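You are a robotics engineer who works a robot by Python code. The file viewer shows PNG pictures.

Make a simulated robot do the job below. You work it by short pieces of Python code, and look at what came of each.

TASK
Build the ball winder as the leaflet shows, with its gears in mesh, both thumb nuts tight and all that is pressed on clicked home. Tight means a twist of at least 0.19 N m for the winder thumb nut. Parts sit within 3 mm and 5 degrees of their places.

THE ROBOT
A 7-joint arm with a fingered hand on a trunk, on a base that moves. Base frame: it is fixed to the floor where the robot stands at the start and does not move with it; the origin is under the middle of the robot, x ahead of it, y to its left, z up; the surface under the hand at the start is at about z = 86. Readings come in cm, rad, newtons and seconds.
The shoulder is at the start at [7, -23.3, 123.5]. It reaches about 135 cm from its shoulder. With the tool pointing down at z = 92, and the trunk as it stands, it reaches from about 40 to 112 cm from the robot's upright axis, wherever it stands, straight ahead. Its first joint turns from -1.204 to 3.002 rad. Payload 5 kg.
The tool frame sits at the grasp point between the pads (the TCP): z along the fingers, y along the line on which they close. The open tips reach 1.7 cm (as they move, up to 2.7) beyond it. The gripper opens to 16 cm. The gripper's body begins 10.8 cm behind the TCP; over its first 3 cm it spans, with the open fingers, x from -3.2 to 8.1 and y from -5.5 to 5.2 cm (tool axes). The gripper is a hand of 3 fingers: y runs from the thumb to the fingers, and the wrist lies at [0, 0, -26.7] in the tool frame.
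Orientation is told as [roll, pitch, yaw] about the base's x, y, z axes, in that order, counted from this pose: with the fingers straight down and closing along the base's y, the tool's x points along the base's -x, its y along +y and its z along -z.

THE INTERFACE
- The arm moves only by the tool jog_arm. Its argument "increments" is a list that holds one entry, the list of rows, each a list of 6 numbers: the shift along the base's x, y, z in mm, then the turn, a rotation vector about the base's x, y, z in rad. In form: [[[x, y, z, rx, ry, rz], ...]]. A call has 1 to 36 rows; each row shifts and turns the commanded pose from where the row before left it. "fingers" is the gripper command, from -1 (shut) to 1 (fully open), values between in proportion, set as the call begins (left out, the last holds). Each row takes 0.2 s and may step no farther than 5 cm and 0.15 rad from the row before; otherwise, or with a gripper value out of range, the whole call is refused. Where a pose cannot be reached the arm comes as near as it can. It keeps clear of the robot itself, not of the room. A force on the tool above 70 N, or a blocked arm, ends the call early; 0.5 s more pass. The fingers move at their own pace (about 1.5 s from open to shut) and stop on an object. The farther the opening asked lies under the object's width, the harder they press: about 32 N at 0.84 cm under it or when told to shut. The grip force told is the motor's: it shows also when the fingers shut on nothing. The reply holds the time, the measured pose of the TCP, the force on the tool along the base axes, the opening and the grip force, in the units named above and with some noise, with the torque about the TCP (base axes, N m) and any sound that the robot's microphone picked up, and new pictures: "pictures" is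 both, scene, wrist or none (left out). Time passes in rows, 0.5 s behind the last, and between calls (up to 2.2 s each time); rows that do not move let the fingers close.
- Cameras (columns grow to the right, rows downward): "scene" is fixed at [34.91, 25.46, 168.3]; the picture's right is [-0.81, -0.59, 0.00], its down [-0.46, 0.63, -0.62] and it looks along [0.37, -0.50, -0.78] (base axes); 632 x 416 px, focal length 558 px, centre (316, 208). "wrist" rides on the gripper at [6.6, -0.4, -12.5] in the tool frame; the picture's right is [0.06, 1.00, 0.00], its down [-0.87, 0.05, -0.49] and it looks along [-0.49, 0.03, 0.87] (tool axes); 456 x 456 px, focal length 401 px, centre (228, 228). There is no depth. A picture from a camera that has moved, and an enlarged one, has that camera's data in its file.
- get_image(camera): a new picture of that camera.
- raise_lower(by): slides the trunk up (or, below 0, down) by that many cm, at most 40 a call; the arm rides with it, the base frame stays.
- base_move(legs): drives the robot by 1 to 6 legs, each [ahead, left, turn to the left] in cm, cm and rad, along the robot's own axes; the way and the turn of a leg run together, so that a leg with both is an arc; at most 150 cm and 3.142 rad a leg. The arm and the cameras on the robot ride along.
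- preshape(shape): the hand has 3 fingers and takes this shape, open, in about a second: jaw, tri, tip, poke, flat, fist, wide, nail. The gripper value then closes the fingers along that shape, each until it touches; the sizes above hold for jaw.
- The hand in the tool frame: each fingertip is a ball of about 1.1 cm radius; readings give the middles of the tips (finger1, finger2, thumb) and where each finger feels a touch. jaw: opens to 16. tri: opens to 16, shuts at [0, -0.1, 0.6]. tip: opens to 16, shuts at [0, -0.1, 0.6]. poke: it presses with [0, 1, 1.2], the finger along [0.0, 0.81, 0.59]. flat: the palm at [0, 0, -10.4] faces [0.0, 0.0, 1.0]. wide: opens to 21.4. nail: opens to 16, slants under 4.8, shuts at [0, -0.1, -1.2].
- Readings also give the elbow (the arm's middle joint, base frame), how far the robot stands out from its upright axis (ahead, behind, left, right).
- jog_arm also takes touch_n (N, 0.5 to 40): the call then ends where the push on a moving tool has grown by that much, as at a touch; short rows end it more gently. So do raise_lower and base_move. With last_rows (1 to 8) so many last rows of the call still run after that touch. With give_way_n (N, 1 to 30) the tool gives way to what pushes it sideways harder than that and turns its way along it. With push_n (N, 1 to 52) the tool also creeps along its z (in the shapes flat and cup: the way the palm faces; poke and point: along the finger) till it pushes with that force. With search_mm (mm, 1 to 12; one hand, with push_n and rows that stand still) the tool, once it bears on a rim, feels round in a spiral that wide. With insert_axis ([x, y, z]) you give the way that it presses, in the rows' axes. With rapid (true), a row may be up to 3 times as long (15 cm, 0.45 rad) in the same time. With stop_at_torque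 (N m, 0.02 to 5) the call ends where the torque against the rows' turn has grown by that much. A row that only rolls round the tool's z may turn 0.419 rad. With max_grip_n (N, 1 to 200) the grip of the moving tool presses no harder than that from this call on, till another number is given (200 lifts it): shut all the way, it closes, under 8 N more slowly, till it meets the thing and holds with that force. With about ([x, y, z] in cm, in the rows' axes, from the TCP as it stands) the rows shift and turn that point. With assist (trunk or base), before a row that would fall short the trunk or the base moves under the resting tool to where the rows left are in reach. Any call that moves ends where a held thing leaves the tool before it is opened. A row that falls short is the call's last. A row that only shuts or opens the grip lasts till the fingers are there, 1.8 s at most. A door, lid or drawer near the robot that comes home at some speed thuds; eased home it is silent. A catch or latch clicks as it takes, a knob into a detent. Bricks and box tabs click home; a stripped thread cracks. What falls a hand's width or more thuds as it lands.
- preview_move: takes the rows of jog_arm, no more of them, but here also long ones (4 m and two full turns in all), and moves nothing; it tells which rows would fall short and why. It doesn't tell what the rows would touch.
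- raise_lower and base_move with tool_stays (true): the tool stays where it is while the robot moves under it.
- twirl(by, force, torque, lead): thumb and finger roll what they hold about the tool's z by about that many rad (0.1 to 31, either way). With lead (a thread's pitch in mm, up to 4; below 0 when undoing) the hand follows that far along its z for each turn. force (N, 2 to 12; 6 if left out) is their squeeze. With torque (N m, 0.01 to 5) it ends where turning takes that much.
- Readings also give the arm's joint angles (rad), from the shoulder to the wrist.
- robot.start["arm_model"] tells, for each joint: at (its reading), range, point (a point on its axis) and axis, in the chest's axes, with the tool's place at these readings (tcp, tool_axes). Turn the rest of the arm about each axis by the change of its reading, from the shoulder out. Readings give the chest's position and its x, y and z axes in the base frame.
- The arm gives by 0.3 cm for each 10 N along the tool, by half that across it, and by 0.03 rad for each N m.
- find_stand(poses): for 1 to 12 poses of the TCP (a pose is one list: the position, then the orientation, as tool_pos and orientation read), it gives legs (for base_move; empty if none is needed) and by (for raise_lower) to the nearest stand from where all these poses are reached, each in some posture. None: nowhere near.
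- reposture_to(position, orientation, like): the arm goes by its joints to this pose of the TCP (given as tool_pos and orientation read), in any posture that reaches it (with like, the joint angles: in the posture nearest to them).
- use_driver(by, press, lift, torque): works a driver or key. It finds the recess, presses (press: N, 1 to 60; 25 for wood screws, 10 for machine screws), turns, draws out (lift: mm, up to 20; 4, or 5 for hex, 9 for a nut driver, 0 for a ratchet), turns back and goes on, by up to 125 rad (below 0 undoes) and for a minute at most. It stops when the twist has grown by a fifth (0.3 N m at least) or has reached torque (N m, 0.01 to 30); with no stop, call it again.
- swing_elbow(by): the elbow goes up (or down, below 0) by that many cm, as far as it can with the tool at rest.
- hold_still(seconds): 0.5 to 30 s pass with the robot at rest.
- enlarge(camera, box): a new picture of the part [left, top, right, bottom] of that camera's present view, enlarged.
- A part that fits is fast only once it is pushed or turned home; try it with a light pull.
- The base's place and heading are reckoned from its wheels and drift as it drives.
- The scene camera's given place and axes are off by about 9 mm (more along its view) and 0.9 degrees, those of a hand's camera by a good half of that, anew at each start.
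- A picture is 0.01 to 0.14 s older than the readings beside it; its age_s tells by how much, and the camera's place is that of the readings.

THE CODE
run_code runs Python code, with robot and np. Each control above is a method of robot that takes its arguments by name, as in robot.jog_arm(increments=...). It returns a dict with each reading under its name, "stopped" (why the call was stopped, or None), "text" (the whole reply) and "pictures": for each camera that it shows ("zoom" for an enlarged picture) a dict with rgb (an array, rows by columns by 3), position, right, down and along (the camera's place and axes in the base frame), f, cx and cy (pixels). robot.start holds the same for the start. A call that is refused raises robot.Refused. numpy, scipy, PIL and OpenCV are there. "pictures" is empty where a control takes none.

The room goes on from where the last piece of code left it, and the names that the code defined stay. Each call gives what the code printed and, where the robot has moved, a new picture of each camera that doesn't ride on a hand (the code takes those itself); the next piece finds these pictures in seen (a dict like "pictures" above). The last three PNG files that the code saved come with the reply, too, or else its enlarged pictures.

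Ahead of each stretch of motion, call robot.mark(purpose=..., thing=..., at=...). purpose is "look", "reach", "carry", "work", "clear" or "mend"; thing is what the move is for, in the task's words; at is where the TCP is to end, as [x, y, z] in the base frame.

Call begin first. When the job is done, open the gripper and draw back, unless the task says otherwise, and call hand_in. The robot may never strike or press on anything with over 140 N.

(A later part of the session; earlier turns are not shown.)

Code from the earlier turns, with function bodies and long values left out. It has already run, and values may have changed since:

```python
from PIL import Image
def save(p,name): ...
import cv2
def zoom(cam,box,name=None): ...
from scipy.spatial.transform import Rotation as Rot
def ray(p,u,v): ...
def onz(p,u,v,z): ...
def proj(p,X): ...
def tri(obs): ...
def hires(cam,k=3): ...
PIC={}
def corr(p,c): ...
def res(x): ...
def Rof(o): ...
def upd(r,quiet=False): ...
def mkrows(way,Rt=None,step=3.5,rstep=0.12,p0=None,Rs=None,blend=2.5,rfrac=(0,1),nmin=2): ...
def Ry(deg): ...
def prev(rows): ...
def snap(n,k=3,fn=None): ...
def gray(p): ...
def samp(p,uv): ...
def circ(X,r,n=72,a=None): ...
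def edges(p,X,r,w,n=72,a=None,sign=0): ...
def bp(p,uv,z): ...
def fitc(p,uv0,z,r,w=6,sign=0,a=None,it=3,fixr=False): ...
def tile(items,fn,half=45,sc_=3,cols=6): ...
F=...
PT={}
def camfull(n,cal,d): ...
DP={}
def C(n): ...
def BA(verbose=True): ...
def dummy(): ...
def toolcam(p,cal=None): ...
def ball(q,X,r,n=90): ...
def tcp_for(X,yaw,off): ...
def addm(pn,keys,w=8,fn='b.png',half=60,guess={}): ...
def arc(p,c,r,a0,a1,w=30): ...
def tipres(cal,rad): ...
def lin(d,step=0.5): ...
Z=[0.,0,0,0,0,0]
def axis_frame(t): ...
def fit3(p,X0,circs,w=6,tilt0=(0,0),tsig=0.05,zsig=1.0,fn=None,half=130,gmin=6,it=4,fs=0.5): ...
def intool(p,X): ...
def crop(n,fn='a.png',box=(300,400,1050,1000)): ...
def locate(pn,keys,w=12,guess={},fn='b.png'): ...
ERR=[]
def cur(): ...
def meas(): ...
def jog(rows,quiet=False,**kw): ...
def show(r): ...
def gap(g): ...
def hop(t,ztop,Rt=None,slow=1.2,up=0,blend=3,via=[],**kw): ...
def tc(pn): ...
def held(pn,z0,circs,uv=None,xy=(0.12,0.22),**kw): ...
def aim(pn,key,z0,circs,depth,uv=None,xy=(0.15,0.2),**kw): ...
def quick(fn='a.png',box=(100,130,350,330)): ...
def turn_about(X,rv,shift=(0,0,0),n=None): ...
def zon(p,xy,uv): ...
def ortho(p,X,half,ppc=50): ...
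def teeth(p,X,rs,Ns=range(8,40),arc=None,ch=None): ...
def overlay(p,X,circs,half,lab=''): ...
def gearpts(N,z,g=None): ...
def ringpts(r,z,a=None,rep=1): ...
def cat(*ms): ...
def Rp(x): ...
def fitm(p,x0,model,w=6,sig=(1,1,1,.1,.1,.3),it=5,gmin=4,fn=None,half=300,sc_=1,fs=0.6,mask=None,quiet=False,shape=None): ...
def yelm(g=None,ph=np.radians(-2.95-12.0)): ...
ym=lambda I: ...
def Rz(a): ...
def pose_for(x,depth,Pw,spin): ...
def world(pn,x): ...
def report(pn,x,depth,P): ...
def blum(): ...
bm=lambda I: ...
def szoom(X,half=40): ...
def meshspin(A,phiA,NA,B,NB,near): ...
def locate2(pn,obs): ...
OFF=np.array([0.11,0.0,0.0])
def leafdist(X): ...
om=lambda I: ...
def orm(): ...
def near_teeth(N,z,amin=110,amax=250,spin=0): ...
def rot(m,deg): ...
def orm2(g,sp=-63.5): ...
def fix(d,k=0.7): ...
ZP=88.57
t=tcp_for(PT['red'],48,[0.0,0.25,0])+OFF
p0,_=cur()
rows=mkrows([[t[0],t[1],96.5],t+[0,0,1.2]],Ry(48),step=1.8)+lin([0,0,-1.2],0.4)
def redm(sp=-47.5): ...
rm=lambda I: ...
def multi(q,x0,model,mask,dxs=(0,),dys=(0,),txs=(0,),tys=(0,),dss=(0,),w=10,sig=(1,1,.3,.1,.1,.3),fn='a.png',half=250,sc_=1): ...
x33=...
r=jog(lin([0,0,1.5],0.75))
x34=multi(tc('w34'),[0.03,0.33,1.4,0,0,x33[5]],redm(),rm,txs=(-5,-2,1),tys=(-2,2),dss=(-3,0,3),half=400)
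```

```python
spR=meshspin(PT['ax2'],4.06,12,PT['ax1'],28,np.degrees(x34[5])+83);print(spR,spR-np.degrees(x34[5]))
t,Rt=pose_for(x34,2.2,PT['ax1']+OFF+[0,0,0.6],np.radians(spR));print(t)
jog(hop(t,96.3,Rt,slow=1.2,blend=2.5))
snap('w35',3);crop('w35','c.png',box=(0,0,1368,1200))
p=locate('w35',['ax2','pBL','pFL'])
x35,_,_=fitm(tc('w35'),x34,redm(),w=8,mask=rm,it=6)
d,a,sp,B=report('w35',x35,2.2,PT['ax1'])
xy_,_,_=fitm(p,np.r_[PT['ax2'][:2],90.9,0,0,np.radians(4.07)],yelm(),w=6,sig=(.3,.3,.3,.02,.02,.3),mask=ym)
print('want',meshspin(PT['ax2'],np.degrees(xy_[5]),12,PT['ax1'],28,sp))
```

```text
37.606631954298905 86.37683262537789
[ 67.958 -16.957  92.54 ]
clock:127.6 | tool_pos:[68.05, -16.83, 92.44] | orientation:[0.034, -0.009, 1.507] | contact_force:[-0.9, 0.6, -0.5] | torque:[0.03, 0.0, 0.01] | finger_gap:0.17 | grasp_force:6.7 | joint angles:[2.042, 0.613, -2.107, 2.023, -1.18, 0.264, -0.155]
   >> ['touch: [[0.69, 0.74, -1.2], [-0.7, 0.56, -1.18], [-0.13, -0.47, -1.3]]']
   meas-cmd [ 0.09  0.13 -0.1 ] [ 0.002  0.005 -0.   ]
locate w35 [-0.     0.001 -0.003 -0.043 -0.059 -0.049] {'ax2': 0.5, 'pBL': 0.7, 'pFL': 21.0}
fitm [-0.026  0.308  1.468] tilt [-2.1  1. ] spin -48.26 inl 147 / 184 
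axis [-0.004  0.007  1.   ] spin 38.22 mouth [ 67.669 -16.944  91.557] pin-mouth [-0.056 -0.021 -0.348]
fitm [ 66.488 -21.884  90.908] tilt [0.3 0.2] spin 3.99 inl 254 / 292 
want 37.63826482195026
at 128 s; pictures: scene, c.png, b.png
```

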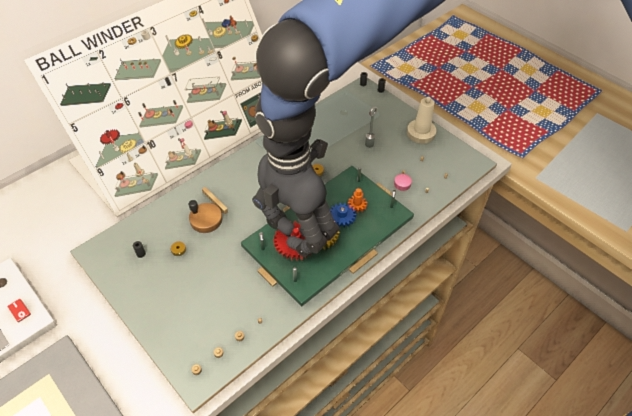

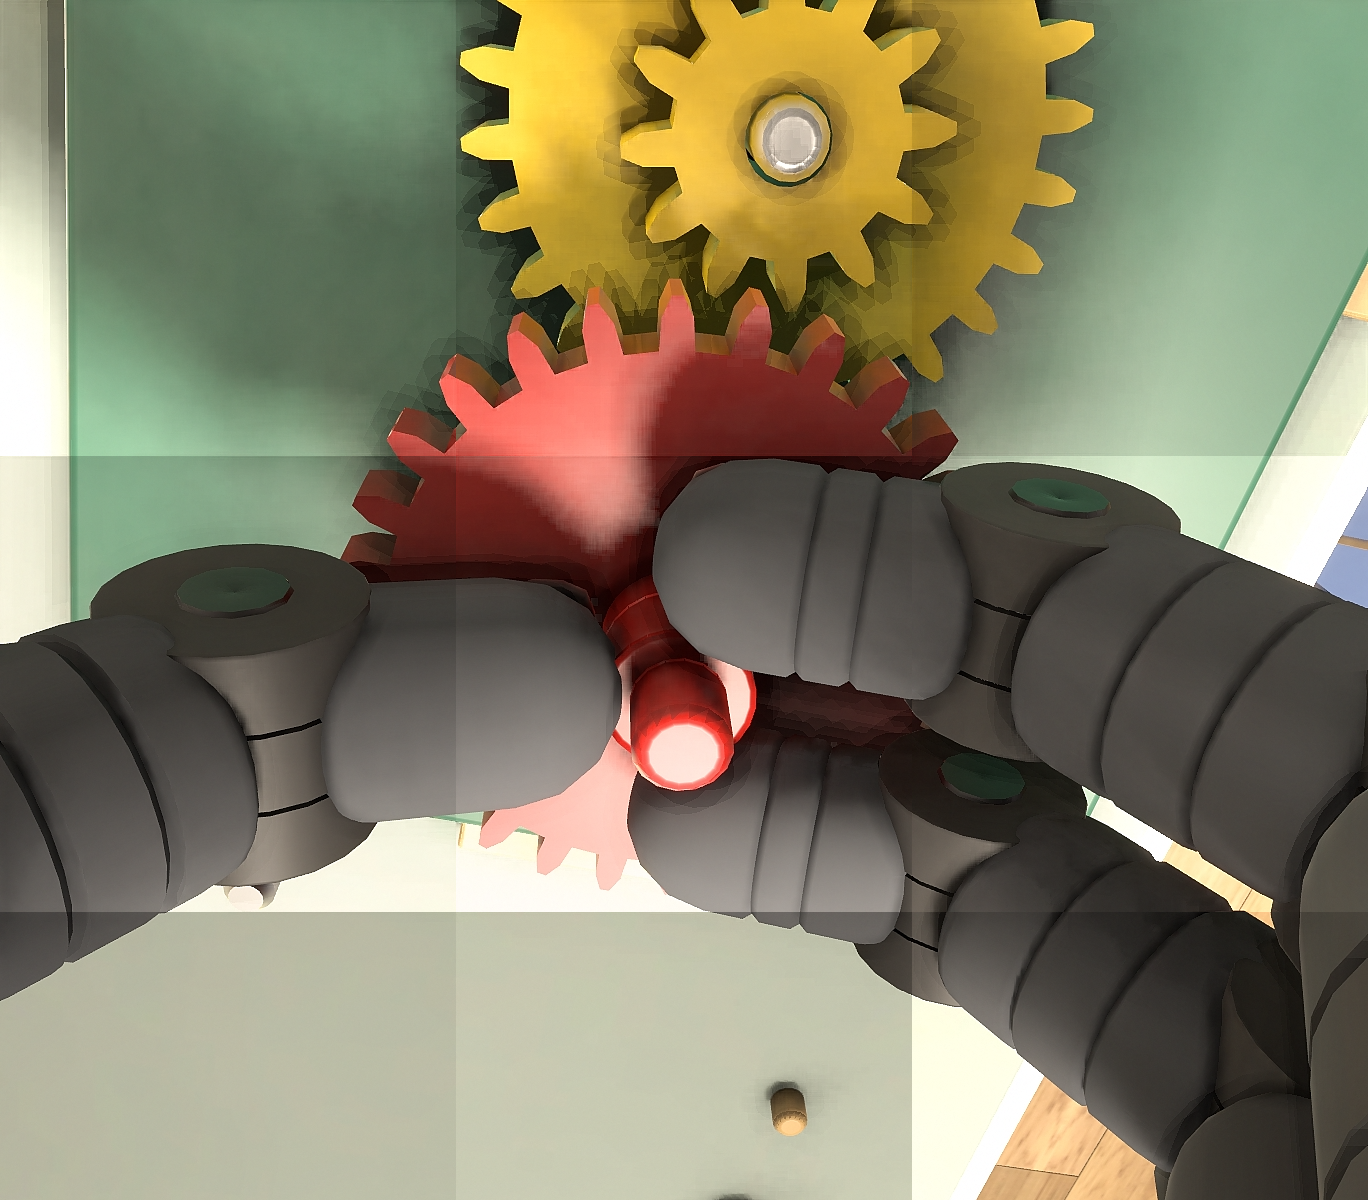

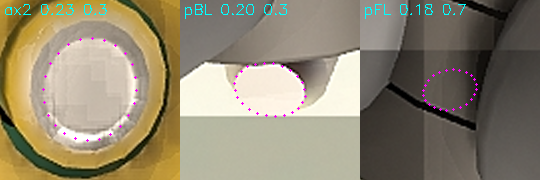

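```python
c=fix(d,0.55)
rows=[[c[0]*10,c[1]*10,-1.0,0,0,-0.008]]+lin([0,0,-1.85],0.25)
r=jog(rows,touch_n=6)
quick(box=(80,20,380,320));
```

```text
shift [-0.011  0.06 ]
clock:130.2 | tool_pos:[68.18, -16.84, 90.63] | orientation:[0.026, -0.013, 1.498] | contact_force:[0.1, -1.0, 2.9] | torque:[0.04, 0.03, -0.03] | finger_gap:0.19 | grasp_force:8.4 | joint angles:[2.018, 0.616, -2.108, 2.023, -1.168, 0.232, -0.148]
   >> ['touch: [[0.66, 0.74, -1.41], [-0.72, 0.65, -1.16], [0.02, -0.4, -1.4]]', "stopped in row 9: the force on the tool changed by as much as was asked; the commanded pose now lies on the row's line, as far along as the tool got"]
   meas-cmd [0.23 0.06 0.  ] [ 0.006 -0.003 -0.001]
at 130 s; pictures: scene, a.png
```

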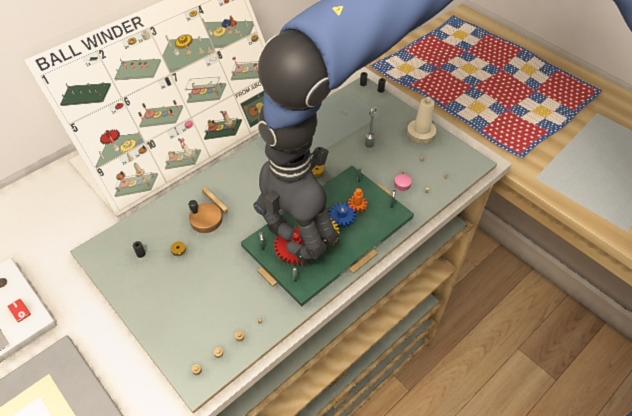

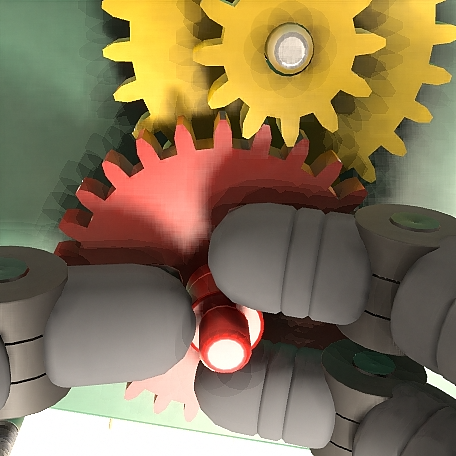

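```python
S=C('s3')
F['sl3']=F['sl4']=F['sl1']=F['sl2']=(90.03,.35,1)
for k,uv in {'sl3':(362.3*4,74.5*4),'sl4':(382.2*4,80.4*4)}.items():
    X,rr,e,c=fitc(C('s2'),uv,90.03,.35,w=6,sign=1);print(k,X,rr,e);PT[k]=X
robot.mark(purpose='clear',thing='red gear',at=[68,-16.9,95])
jog(lin([0,0,0.25],0.25),fingers=gap(2.6),quiet=True)
t=tcp_for(PT['sl2'],77,[0.0,0.28,0])+OFF;t[2]=88.3
robot.mark(purpose='reach',thing='first black sleeve',at=list(t))
rows=hop(t,95.3,Ry(77))
r=jog(rows);print(r['fingertips'])
snap('w36',3);crop('w36',box=(250,300,1100,950))
def slm(): return cat(ringpts(0.352,0),ringpts(0.8,0),ringpts(0.8,-2.85,np.arange(115,246,4.)))
x36=multi(tc('w36'),[0,0.28,90.03-r['tool_pos'][2],0,0,0],slm(),None,dxs=(-.15,0,.15),dys=(-.15,0,.15),sig=(1,1,.3,.01,.01,1e-4),fn='b.png',half=170)
```

```text
sl3 [ 82.687 -62.36   90.03 ] 0.5548842346795907 0.5712459140511449
sl4 [ 78.098 -62.818  90.03 ] 0.3383540341146629 0.20156156072765063
   meas-cmd [ 0.07  0.1  -0.06] [ 0.008 -0.003  0.001]
clock:134.5 | tool_pos:[90.12, -1.8, 88.22] | orientation:[0.0, -0.001, 1.349] | contact_force:[0.4, 0.2, 0.0] | torque:[0.0, 0.02, 0.02] | finger_gap:2.63 | grasp_force:0.1 | joint angles:[1.874, 0.199, -2.114, 1.333, -1.166, 0.393, -0.215]
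   meas-cmd [-0.04  0.12 -0.08] [ 0.001 -0.     0.005]
[[1.54, 2.38, -1.19], [-1.49, 2.34, -1.22], [0.05, -2.45, -1.36]]
fitm [0.017 0.372 1.807] tilt [-0.1 -0.3] spin 0.0 inl 166 / 169
at 135 s; pictures: scene, a.png, b.png
```

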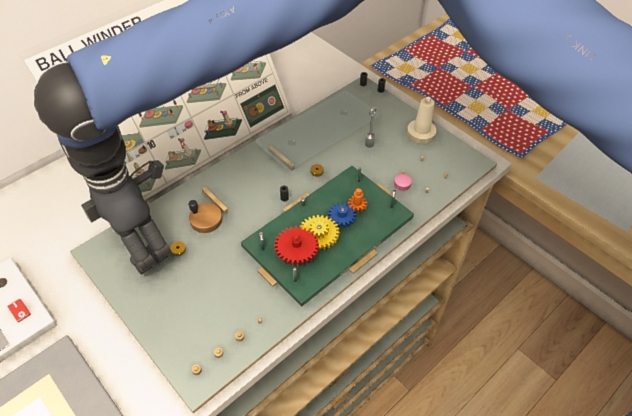

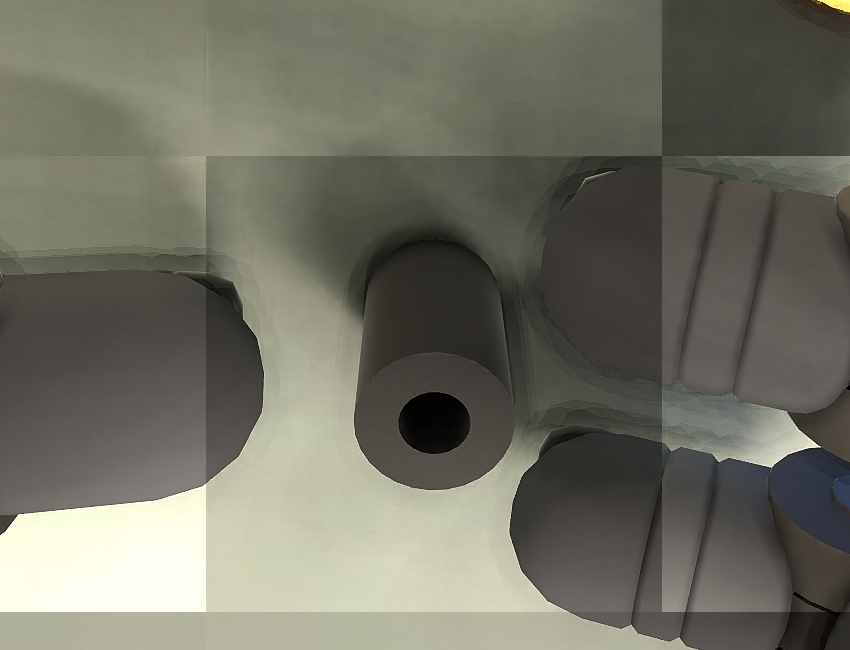

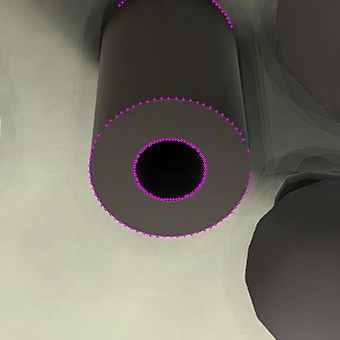

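```python
r=jog(lin(Ry(77)@[0,0.08,0])+[Z]*5,fingers=-1,max_grip_n=8)
assert r['grasp_force']>4 and r['finger_gap']>0.1
xs=np.array([0,0.29,1.88,np.radians(-1.8),0,0])
t,Rt=pose_for(xs,2.85,PT['pFL']+OFF+[0,0,0.65],np.radians(77));print(t)
robot.mark(purpose='carry',thing='first black sleeve',at=[t[0],t[1],91])
jog(hop(t,96.2,Rt,slow=1.2,up=0.8,blend=2))
snap('w37',3);crop('w37','c.png',box=(0,0,1368,1100))
x37=multi(tc('w37'),xs,slm(),None,dxs=(-.08,.08),dys=(-.08,.08),txs=(-3,0,3),tys=(-2,2),sig=(1,1,.1,.1,.1,1e-4),fn='a.png',half=200,sc_=2)
```

```text
clock:136.7 | tool_pos:[90.14, -1.8, 88.26] | orientation:[0.001, -0.003, 1.351] | contact_force:[-0.2, -0.1, -0.2] | torque:[0.02, 0.0, -0.02] | finger_gap:0.14 | grasp_force:8.5 | joint angles:[1.874, 0.199, -2.114, 1.333, -1.166, 0.393, -0.215]
   >> ['mean force: [-0.04, 0.1, 0.04]', 'touch: [[0.6, 0.58, -1.25], [-0.8, 0.59, -1.15], [-0.2, -0.36, -1.27]]']
   meas-cmd [ 0.06  0.1  -0.04] [0.003 0.    0.007]
[ 64.763 -12.18   93.834]
clock:140.2 | tool_pos:[64.63, -12.15, 94.05] | orientation:[0.034, -0.004, 1.348] | contact_force:[-0.2, 0.5, 0.7] | torque:[0.02, -0.01, 0.0] | finger_gap:0.06 | grasp_force:7.5 | joint angles:[2.026, 0.572, -2.019, 2.086, -1.215, 0.267, 0.124]
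   >> ['touch: [[0.61, 0.7, -1.19], [-0.85, 0.59, -1.2], [-0.13, -0.39, -1.25]]']
   meas-cmd [-0.13  0.03  0.22] [0.004 0.002 0.004]
fitm [0.091 0.37  1.8  ] tilt [-2.3  1. ] spin 0.0 inl 129 / 139
at 140 s; pictures: scene, c.png, a.png
```

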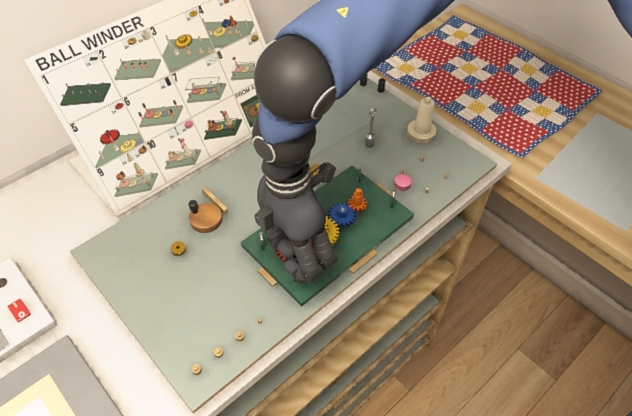

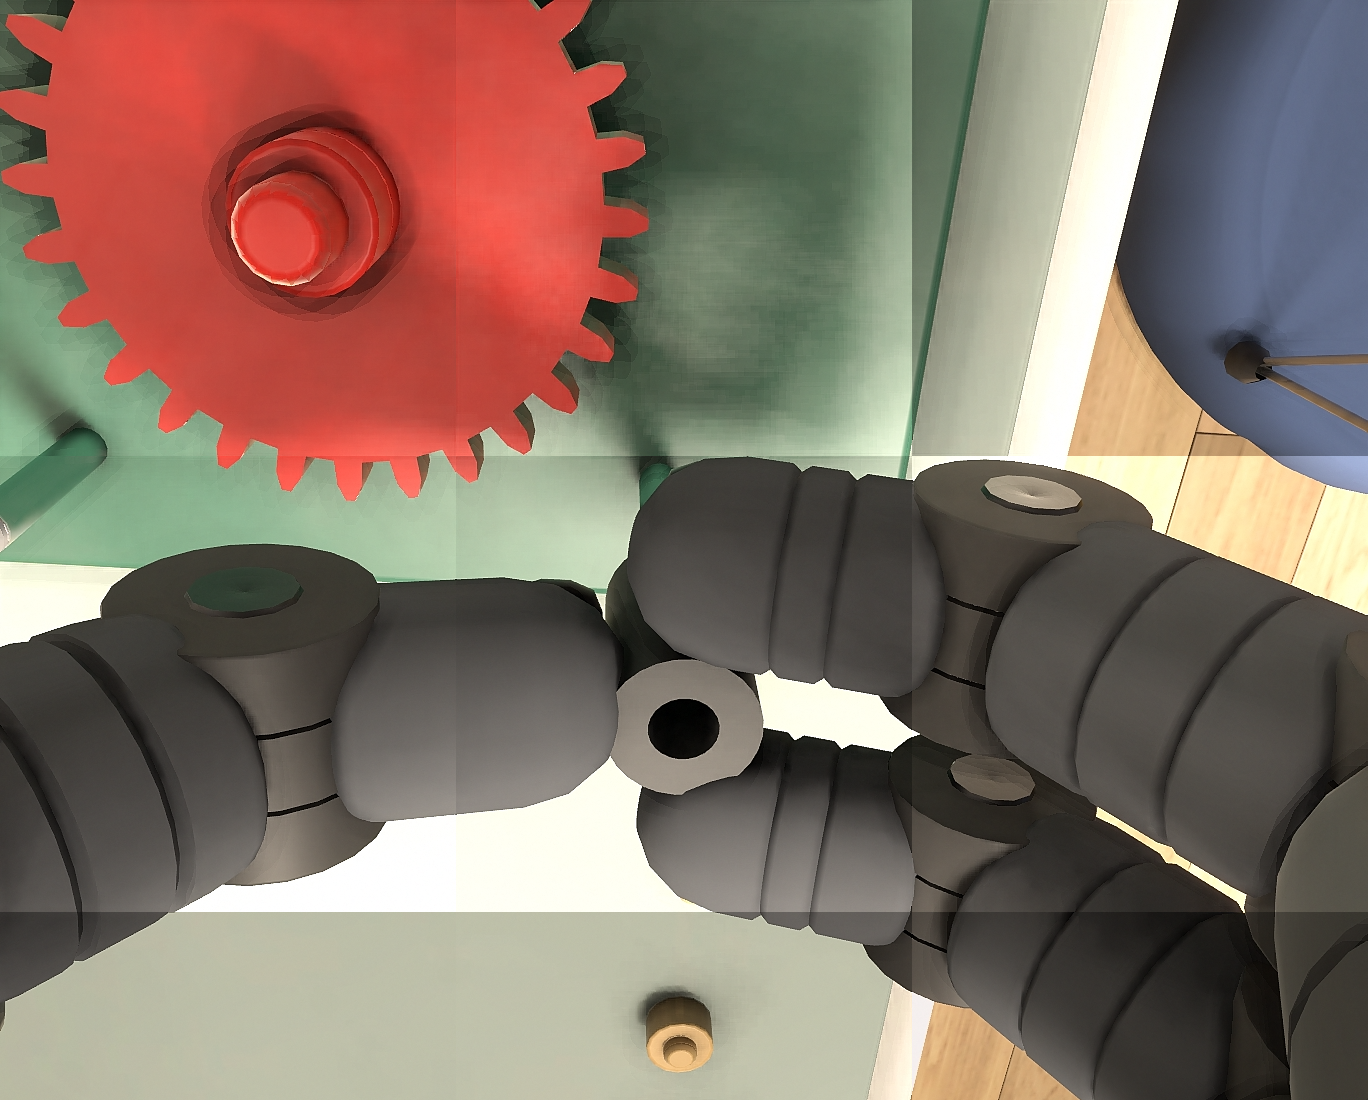

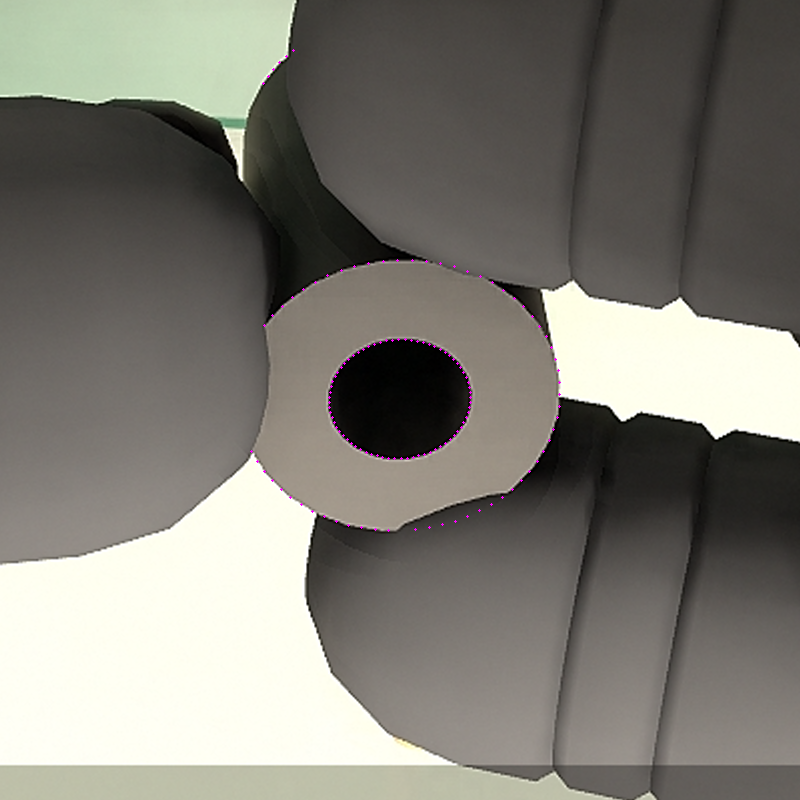

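```python
def post_edges(p,k,r,z0,z1,base=True):
    X=PT[k];v=p['position'][:2]-X[:2];a0=np.arctan2(v[1],v[0]);L=np.linalg.norm(v);P=[];T=[]
    if L<r*1.5: return np.zeros((0,3)),np.zeros((0,3))
    da=np.arccos(r/L)
    for s in (-1,1):
        for z in np.arange(z0+0.1,z1,0.15):P.append([X[0]+r*np.cos(a0+s*da),X[1]+r*np.sin(a0+s*da),z]);T.append([0,0,1.])
    if base:
        for a in a0+np.linspace(-da,da,14):P.append([X[0]+r*np.cos(a),X[1]+r*np.sin(a),z0]);T.append([-np.sin(a),np.cos(a),0])
    return np.array(P),np.array(T)
def at(m,X,deg=0):
    m=rot(m,deg);return m[0]+X,m[1]
notfinger=lambda I:(np.ptp(I,axis=1)>22)|(I.mean(1)>150)
def locate3(pn,mk,w=10,fn='b.png',box=None,sig=(.12,.12,.08,.002,.002,.003),mask=notfinger):
    DP[pn]=np.zeros(6);p=C(pn);tp=np.array(PIC[pn]['r']['tool_pos']);P,T=mk(p)
    best=max((fitm(p,np.r_[tp+[dx,dy,0],0,0,0],(P-tp,T),w=w,sig=np.array(sig)/2,it=6,mask=mask,quiet=True) for dx,dy in [(0,0),(.1,0),(-.1,0),(0,.1),(0,-.1)]),key=lambda b:b[1])
    x=best[0];R=Rp(x);DP[pn]=np.r_[Rot.from_matrix(R.T).as_rotvec(),R.T@(tp-x[:3])];q=C(pn)
    print('locate',pn,DP[pn].round(3),'inl',best[1],'/',len(P))
    if fn:
        im=q['rgb'].copy()
        for u in proj(q,P):
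            if abs(u).max()<5000:cv2.circle(im,(int(u[0]),int(u[1])),1,(255,0,255),-1)
        if box:im=im[box[1]:box[3],box[0]:box[2]]
        Image.fromarray(im).save(fn)
    return q
p=C('w37')
xr_=multi(p,np.r_[PT['ax1'][:2],92.17,0,0,np.radians(37.7)],cat(gearpts(28,-1.4),ringpts(0.8,-0.02)),rm,dxs=(-.1,.1),dys=(-.1,.1),sig=(.3,.3,.3,.02,.02,.1),fn=None)
p=locate3('w37',lambda p:cat(post_edges(p,'pBL',.3,ZP,91.5),post_edges(p,'pFL',.3,ZP,89.5)),box=(0,380,800,600))
d,a,sp,B=report('w37',x37,2.85,PT['pFL'])
xr_=multi(p,xr_,cat(gearpts(28,-1.4),ringpts(0.8,-0.02)),rm,dxs=(-.1,0,.1),dys=(-.1,0,.1),sig=(.3,.3,.3,.02,.02,.1),fn=None);print(PT['ax1'])
```

```text
fitm [ 67.635 -17.013  92.198] tilt [-0.1  0.1] spin 38.59 inl 258 / 279 
locate w37 [ 0.    -0.     0.    -0.045  0.048 -0.033] inl 54 / 78
axis [-0.002  0.014  1.   ] spin 77.35 mouth [ 64.334 -12.2    92.915] pin-mouth [ 0.094  0.073 -0.693]
fitm [ 67.592 -16.964  92.165] tilt [-0.1  0.2] spin 38.61 inl 256 / 279 
[ 67.613 -16.965  91.209]
at 140 s; pictures: b.png
```

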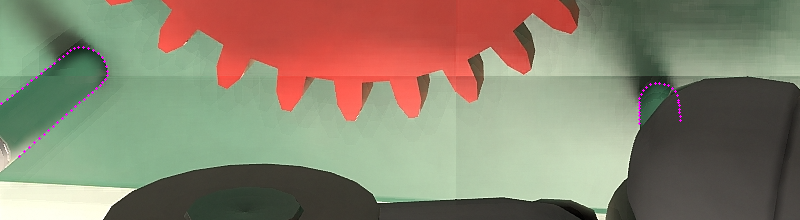

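```python
c=fix(d,0.5)
r=jog(lin([c[0],c[1],-0.3])+lin([0,0,-2.6],0.3),touch_n=5)
quick(box=(80,100,380,400));
```

```text
shift [0.023 0.098]
clock:142.6 | tool_pos:[64.91, -12.1, 91.02] | orientation:[0.033, -0.004, 1.348] | contact_force:[-0.2, -1.9, 0.9] | torque:[0.02, -0.02, 0.02] | finger_gap:0.06 | grasp_force:7.4 | joint angles:[1.983, 0.565, -2.03, 2.079, -1.199, 0.22, 0.122]
   >> ['touch: [[0.67, 0.58, -1.2], [-0.85, 0.55, -1.3], [-0.26, -0.42, -1.32]]']
   meas-cmd [ 0.12 -0.02  0.09] [0.004 0.001 0.004]
at 143 s; pictures: scene, a.png
```

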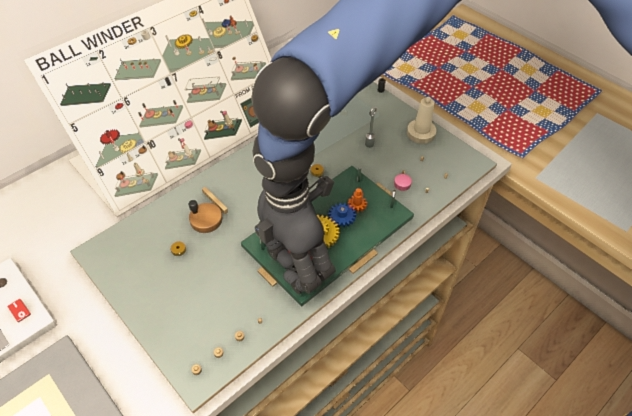

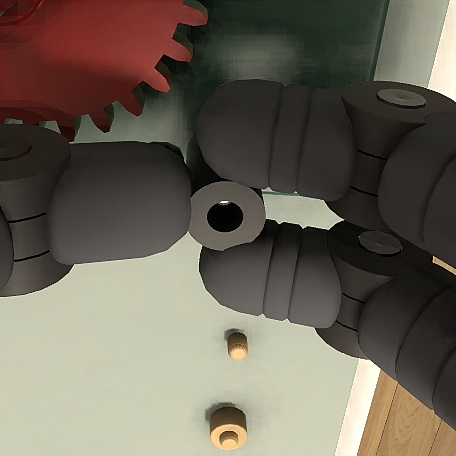

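```python
OFF=np.array([0.05,0,0]);EM=np.array([0.11,0.0])
def fix(d,k=0.8):
    e=ERR[-1][1];c=d[:2]+k*(e[:2]-EM);print('shift',c);return c
robot.mark(purpose='clear',thing='first black sleeve',at=[64.8,-12.1,95])
jog([Z],fingers=gap(2.4),quiet=True)
t=tcp_for(PT['sl1'],8,[0.0,0.28,0])+OFF;t[2]=88.35
robot.mark(purpose='reach',thing='second black sleeve',at=list(t))
rows=hop(t,95.8,Ry(8),blend=2.2,rfrac=(0.17,0.75));prev(rows)
r=jog(rows)
snap('w38',3);crop('w38',box=(150,0,1200,950))
x38=multi(tc('w38'),[0,0.28,90.03-r['tool_pos'][2],0,0,0],slm(),None,dxs=(-.15,0,.15),dys=(-.15,0,.15),sig=(1,1,.3,.01,.01,1e-4),fn=None)
```

```text
meas-cmd [0.09 0.03 0.08] [0.004 0.001 0.004]
every row is in reach
fingertips at the last pose, as now bent (base frame): [[75.3, -24.2, 89.6], [78.3, -23.8, 89.6], [77.4, -28.6, 89.7]]
clock:148.9 | tool_pos:[77.13, -26.2, 88.28] | orientation:[-0.002, -0.004, 0.143] | contact_force:[-0.6, 0.5, -0.3] | torque:[-0.01, 0.0, -0.01] | finger_gap:2.48 | grasp_force:0.0 | joint angles:[1.958, 0.684, -2.131, 1.808, -1.206, 0.208, 0.937]
   meas-cmd [ 0.02  0.02 -0.07] [-0.001 -0.004  0.003]
fitm [0.051 0.392 1.662] tilt [ 0.2 -0.2] spin -0.0 inl 164 / 169
at 149 s; pictures: scene, a.png
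```

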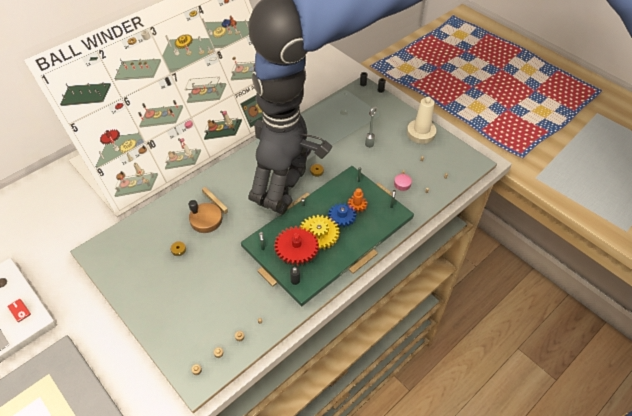

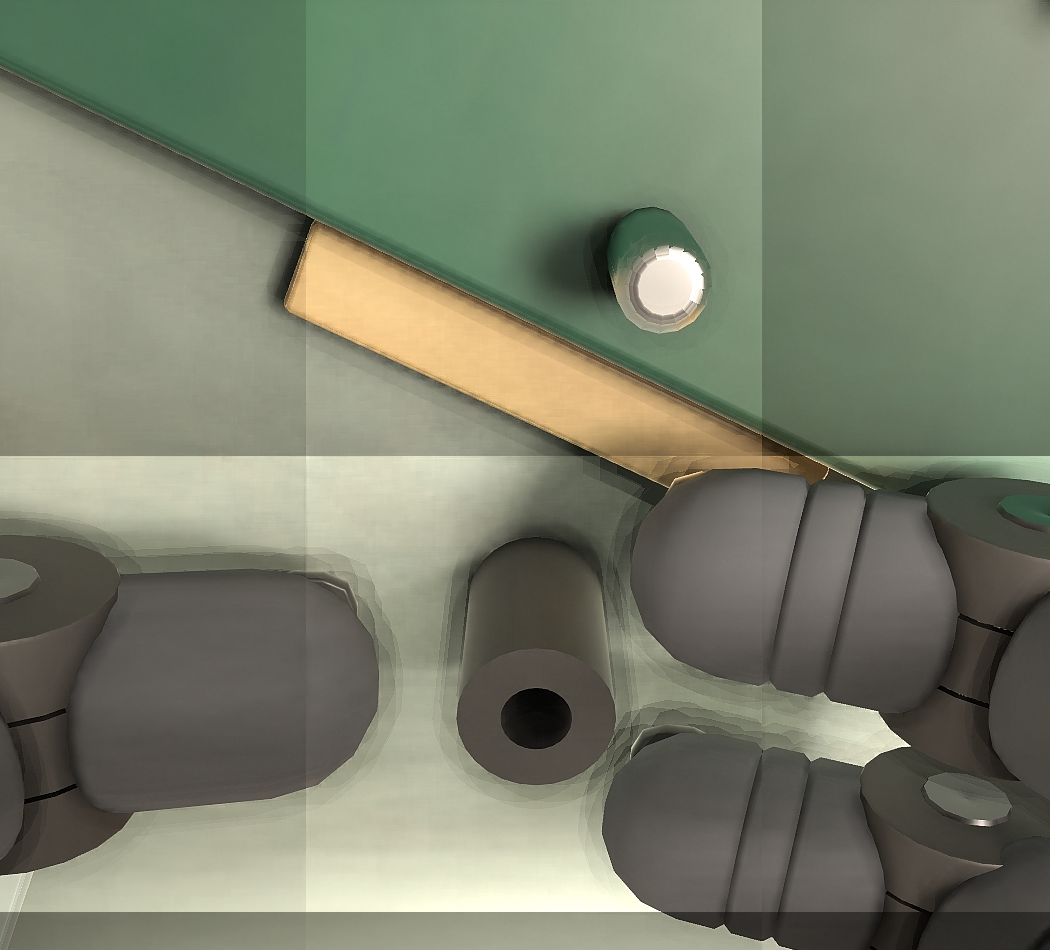

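```python
r=jog(lin(Ry(8)@[-0.02,0.06,0])+[Z]*5,fingers=-1,max_grip_n=8)
assert r['grasp_force']>4 and r['finger_gap']>0.0
xs=np.array([0.07,0.36,1.68,np.radians(-2.2),np.radians(0.5),0])
t,Rt=pose_for(xs,2.85,PT['pBL']+OFF+[0,0,0.6],np.radians(8));print(t)
robot.mark(purpose='carry',thing='second black sleeve',at=[t[0],t[1],91])
jog(hop(t,97.0,Rt,slow=0.8,up=0.8,blend=2.5))
snap('w39',3)
x39=multi(tc('w39'),xs,slm(),None,dxs=(-.08,.08),dys=(-.08,.08),txs=(-3,0,3),tys=(-2,2),sig=(1,1,.1,.1,.1,1e-4),fn='a.png',half=200,sc_=1)
p=locate3('w39',lambda p:cat(at(gearpts(28,-1.4),[67.60,-16.965,92.17],38.6),post_edges(p,'pBL',.3,ZP,90.5),ringpts(0.335,0)[0:2] and at(ringpts(0.335,0),PT['nut2'])),box=(0,0,1368,1100))
d,a,sp,B=report('w39',x39,2.85,PT['pBL'])
```

```text
clock:151.3 | tool_pos:[77.18, -26.3, 88.33] | orientation:[-0.002, -0.004, 0.143] | contact_force:[-0.7, -0.1, 0.4] | torque:[0.01, -0.01, 0.04] | finger_gap:0.12 | grasp_force:6.1 | joint angles:[1.957, 0.684, -2.131, 1.808, -1.204, 0.206, 0.937]
   >> ['mean force: [0.13, 0.38, -0.07]', 'touch: [[0.61, 0.67, -1.19], [-0.79, 0.55, -1.2], [-0.24, -0.41, -1.31]]']
   meas-cmd [ 0.05 -0.14 -0.02] [-0.001 -0.004  0.003]
[ 72.672 -14.323  94.992]
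clock:153.8 | tool_pos:[72.79, -14.21, 95.01] | orientation:[0.039, -0.009, 0.14] | contact_force:[0.1, -0.2, -0.2] | torque:[0.0, -0.01, 0.01] | finger_gap:0.0 | grasp_force:5.5 | joint angles:[2.007, 0.586, -2.019, 1.922, -1.225, 0.272, 1.166]
   >> ['touch: [[0.62, 0.73, -1.18], [-0.84, 0.52, -1.23], [-0.13, -0.42, -1.33]]']
   meas-cmd [0.12 0.11 0.02] [ 0.001 -0.     0.001]
fitm [0.093 0.341 1.769] tilt [-2.   1.1] spin -0.0 inl 132 / 136 
locate w39 [ 0.003  0.001  0.     0.042 -0.096 -0.135] inl 253 / 420
axis [ 0.01  -0.005  1.   ] spin 8.18 mouth [ 72.709 -14.075  93.951] pin-mouth [-0.074  0.052 -0.716]
at 154 s; pictures: scene, a.png, b.png
```

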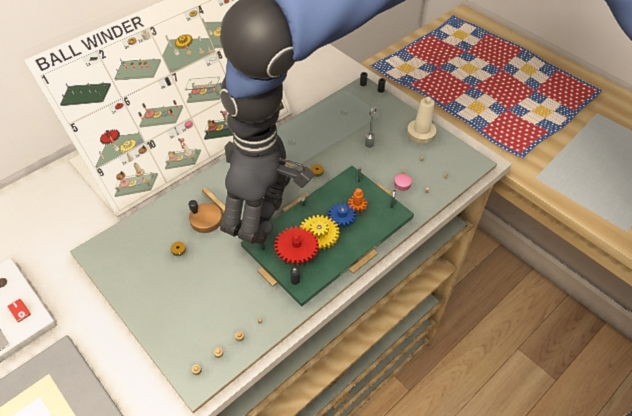

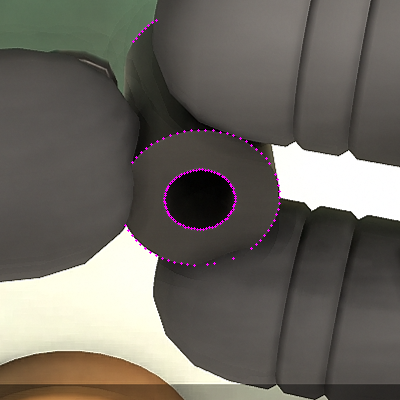

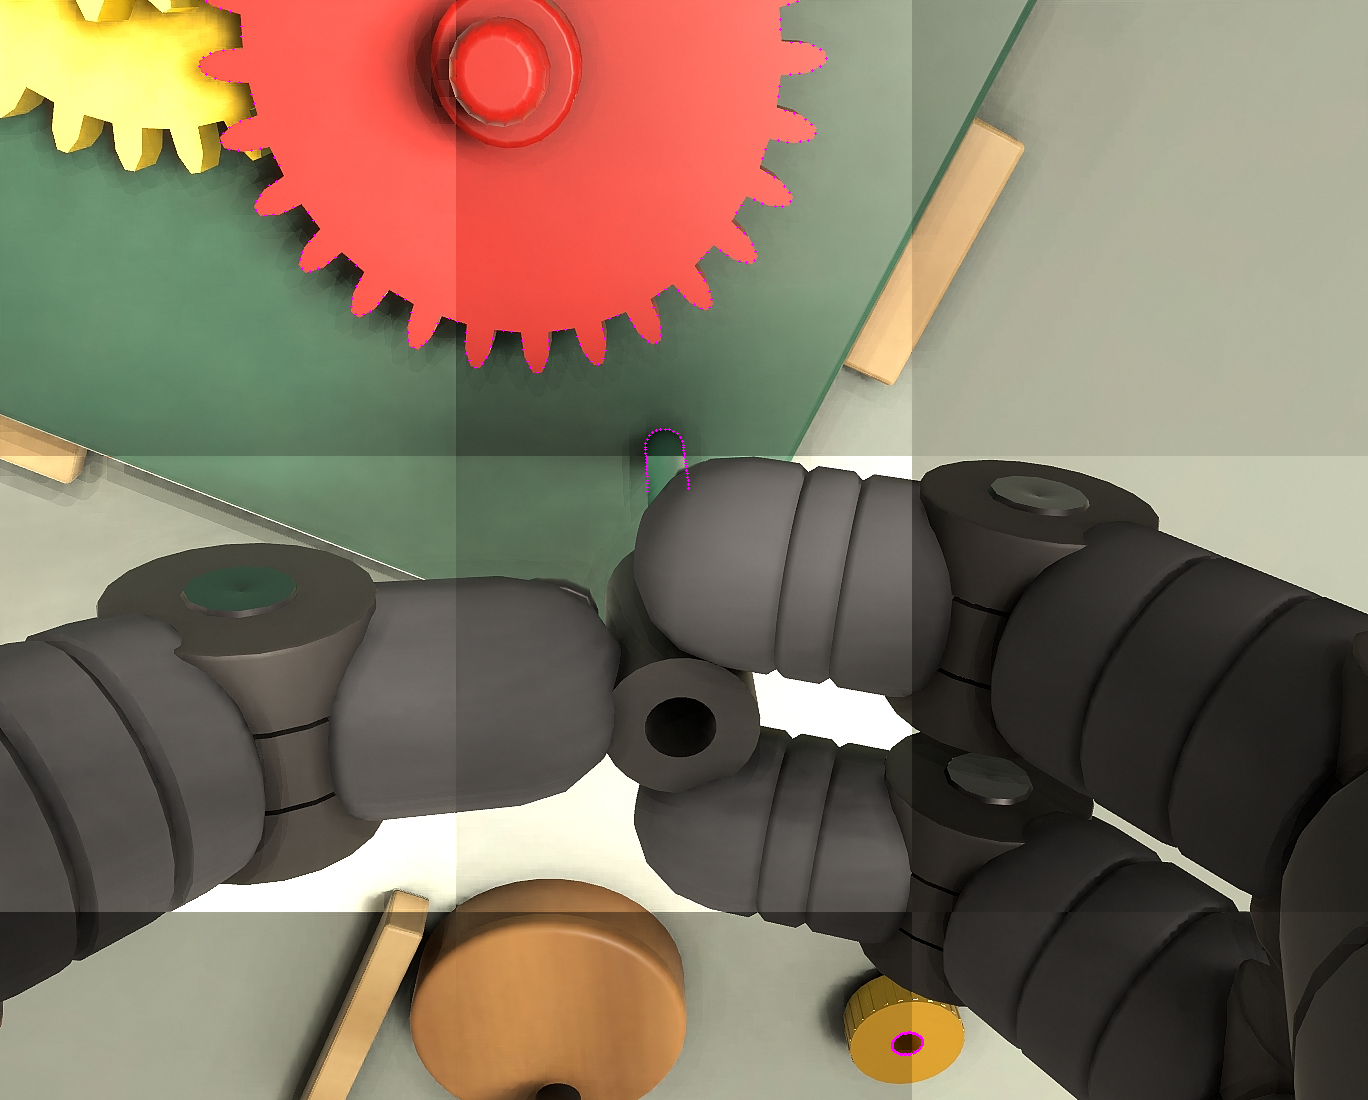

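```python
c=fix(d,0.6)
r=jog(lin([c[0],c[1],-0.3])+lin([0,0,-0.9],0.3)+lin([0,0,-2.7],0.45),touch_n=5)
quick(box=(80,100,380,400));
```

```text
shift [-0.069  0.12 ]
clock:156.0 | tool_pos:[72.64, -14.16, 92.75] | orientation:[0.039, -0.011, 0.14] | contact_force:[0.1, -0.4, -0.2] | torque:[0.02, 0.01, -0.02] | finger_gap:0.0 | grasp_force:6.3 | joint angles:[1.974, 0.586, -2.021, 1.925, -1.211, 0.237, 1.169]
   >> ['touch: [[0.55, 0.58, -1.18], [-0.86, 0.52, -1.29], [-0.19, -0.49, -1.35]]', "stopped in row 8: the force on the tool changed by as much as was asked; the commanded pose now lies on the row's line, as far along as the tool got"]
   meas-cmd [0.04 0.04 0.  ] [ 0.001 -0.002  0.001]
at 156 s; pictures: scene, a.png
```

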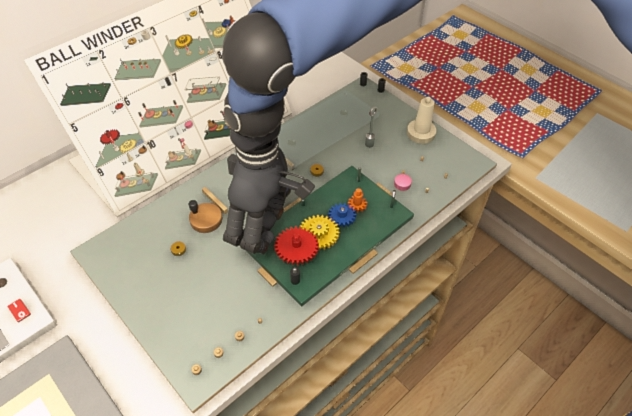

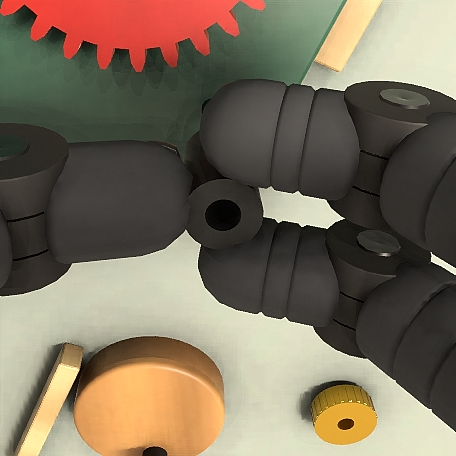

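```python
snap('w40',3)
x40=multi(tc('w40'),x39,slm(),None,dxs=(-.05,.05),dys=(-.05,.05),txs=(-2,0,2),tys=(-2,0,2),sig=(1,1,.1,.1,.1,1e-4),fn='a.png',half=200,sc_=1)
p=locate3('w40',lambda p:cat(at(gearpts(28,-1.4),[67.60,-16.965,92.17],38.6),post_edges(p,'pBL',.3,ZP,89.3),at(ringpts(0.335,0),PT['nut2'])),fn=None)
d,a,sp,B=report('w40',x40,2.85,PT['pBL'])
z=zoom('scene',[215,195,320,264],'b.png')
```

```text
fitm [0.059 0.336 1.775] tilt [-2.6 -2.1] spin -0.0 inl 133 / 135 
locate w40 [ 0.002  0.001  0.     0.031  0.002 -0.009] inl 245 / 404
axis [-0.047 -0.004  0.999] spin 8.1 mouth [ 72.637 -13.984  91.633] pin-mouth [-0.002 -0.039  1.601]
at 156 s; pictures: a.png, b.png
```

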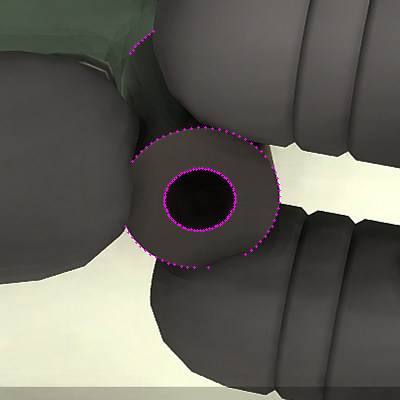

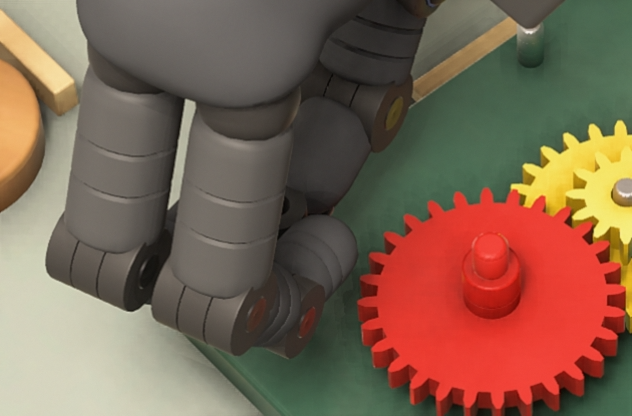

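```python
r=jog(lin([0.11,-0.02,0])+lin([0,0,-1.65],0.3),touch_n=6)
quick(box=(80,100,380,400));
```

```text
clock:157.7 | tool_pos:[72.68, -14.24, 91.13] | orientation:[0.039, -0.009, 0.14] | contact_force:[-0.4, -0.6, 0.0] | torque:[0.0, 0.01, 0.0] | finger_gap:0.0 | grasp_force:6.0 | joint angles:[1.951, 0.585, -2.026, 1.918, -1.203, 0.216, 1.166]
   >> ['touch: [[0.62, 0.56, -1.22], [-0.82, 0.5, -1.19], [-0.2, -0.41, -1.33]]']
   meas-cmd [-0.03 -0.02  0.03] [ 0.001 -0.     0.001]
at 158 s; pictures: scene, a.png
```

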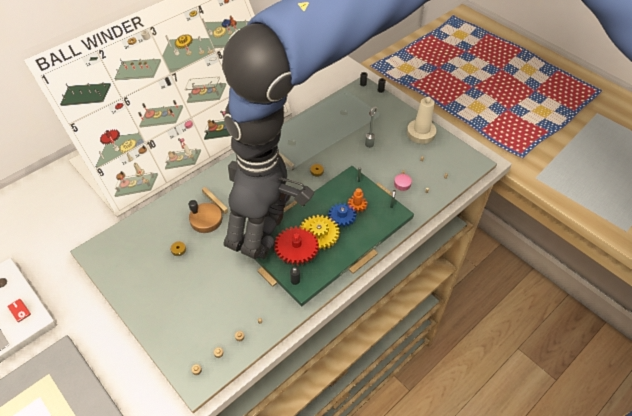

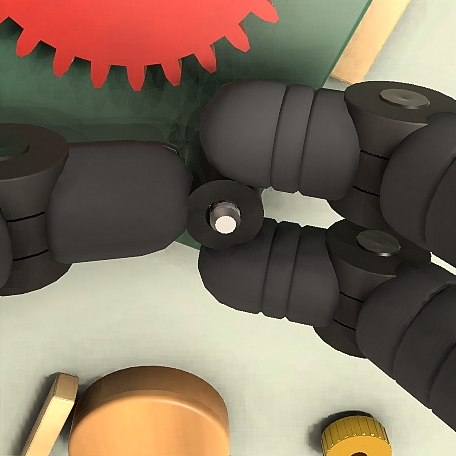

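```python
robot.mark(purpose='clear',thing='second black sleeve',at=[72.7,-14.2,96])
jog([Z],fingers=gap(2.5),quiet=True)
t=tcp_for(PT['sl4'],6,[0.0,0.28,0])+OFF;t[2]=88.3
robot.mark(purpose='reach',thing='third black sleeve',at=list(t))
p0,_=cur()
rows=mkrows([[p0[0],p0[1],97],[77,-46,101]],Ry(6),rfrac=(0.2,1));prev(rows+mkrows([[t[0],t[1],97],t],p0=[77,-46,101]))
r=jog(rows)
snap('w41',3,'a.png');PIC['s4']=hires('scene',4)
```

```text
meas-cmd [-0.04 -0.01  0.05] [ 0.001 -0.002  0.001]
every row is in reach
fingertips at the last pose, as now bent (base frame): [[76.4, -61.0, 89.4], [79.4, -60.7, 89.4], [78.4, -65.5, 89.6]]
clock:162.2 | tool_pos:[77.18, -46.08, 100.92] | orientation:[0.0, -0.002, 0.107] | contact_force:[0.0, -0.3, -1.1] | torque:[-0.02, -0.03, -0.01] | finger_gap:2.43 | grasp_force:0.1 | joint angles:[2.218, 0.883, -2.271, 1.7, -1.347, 0.361, 0.609]
   meas-cmd [ 0.18 -0.08 -0.08] [ 0.    -0.002  0.002]
at 162 s; pictures: scene, a.png
```

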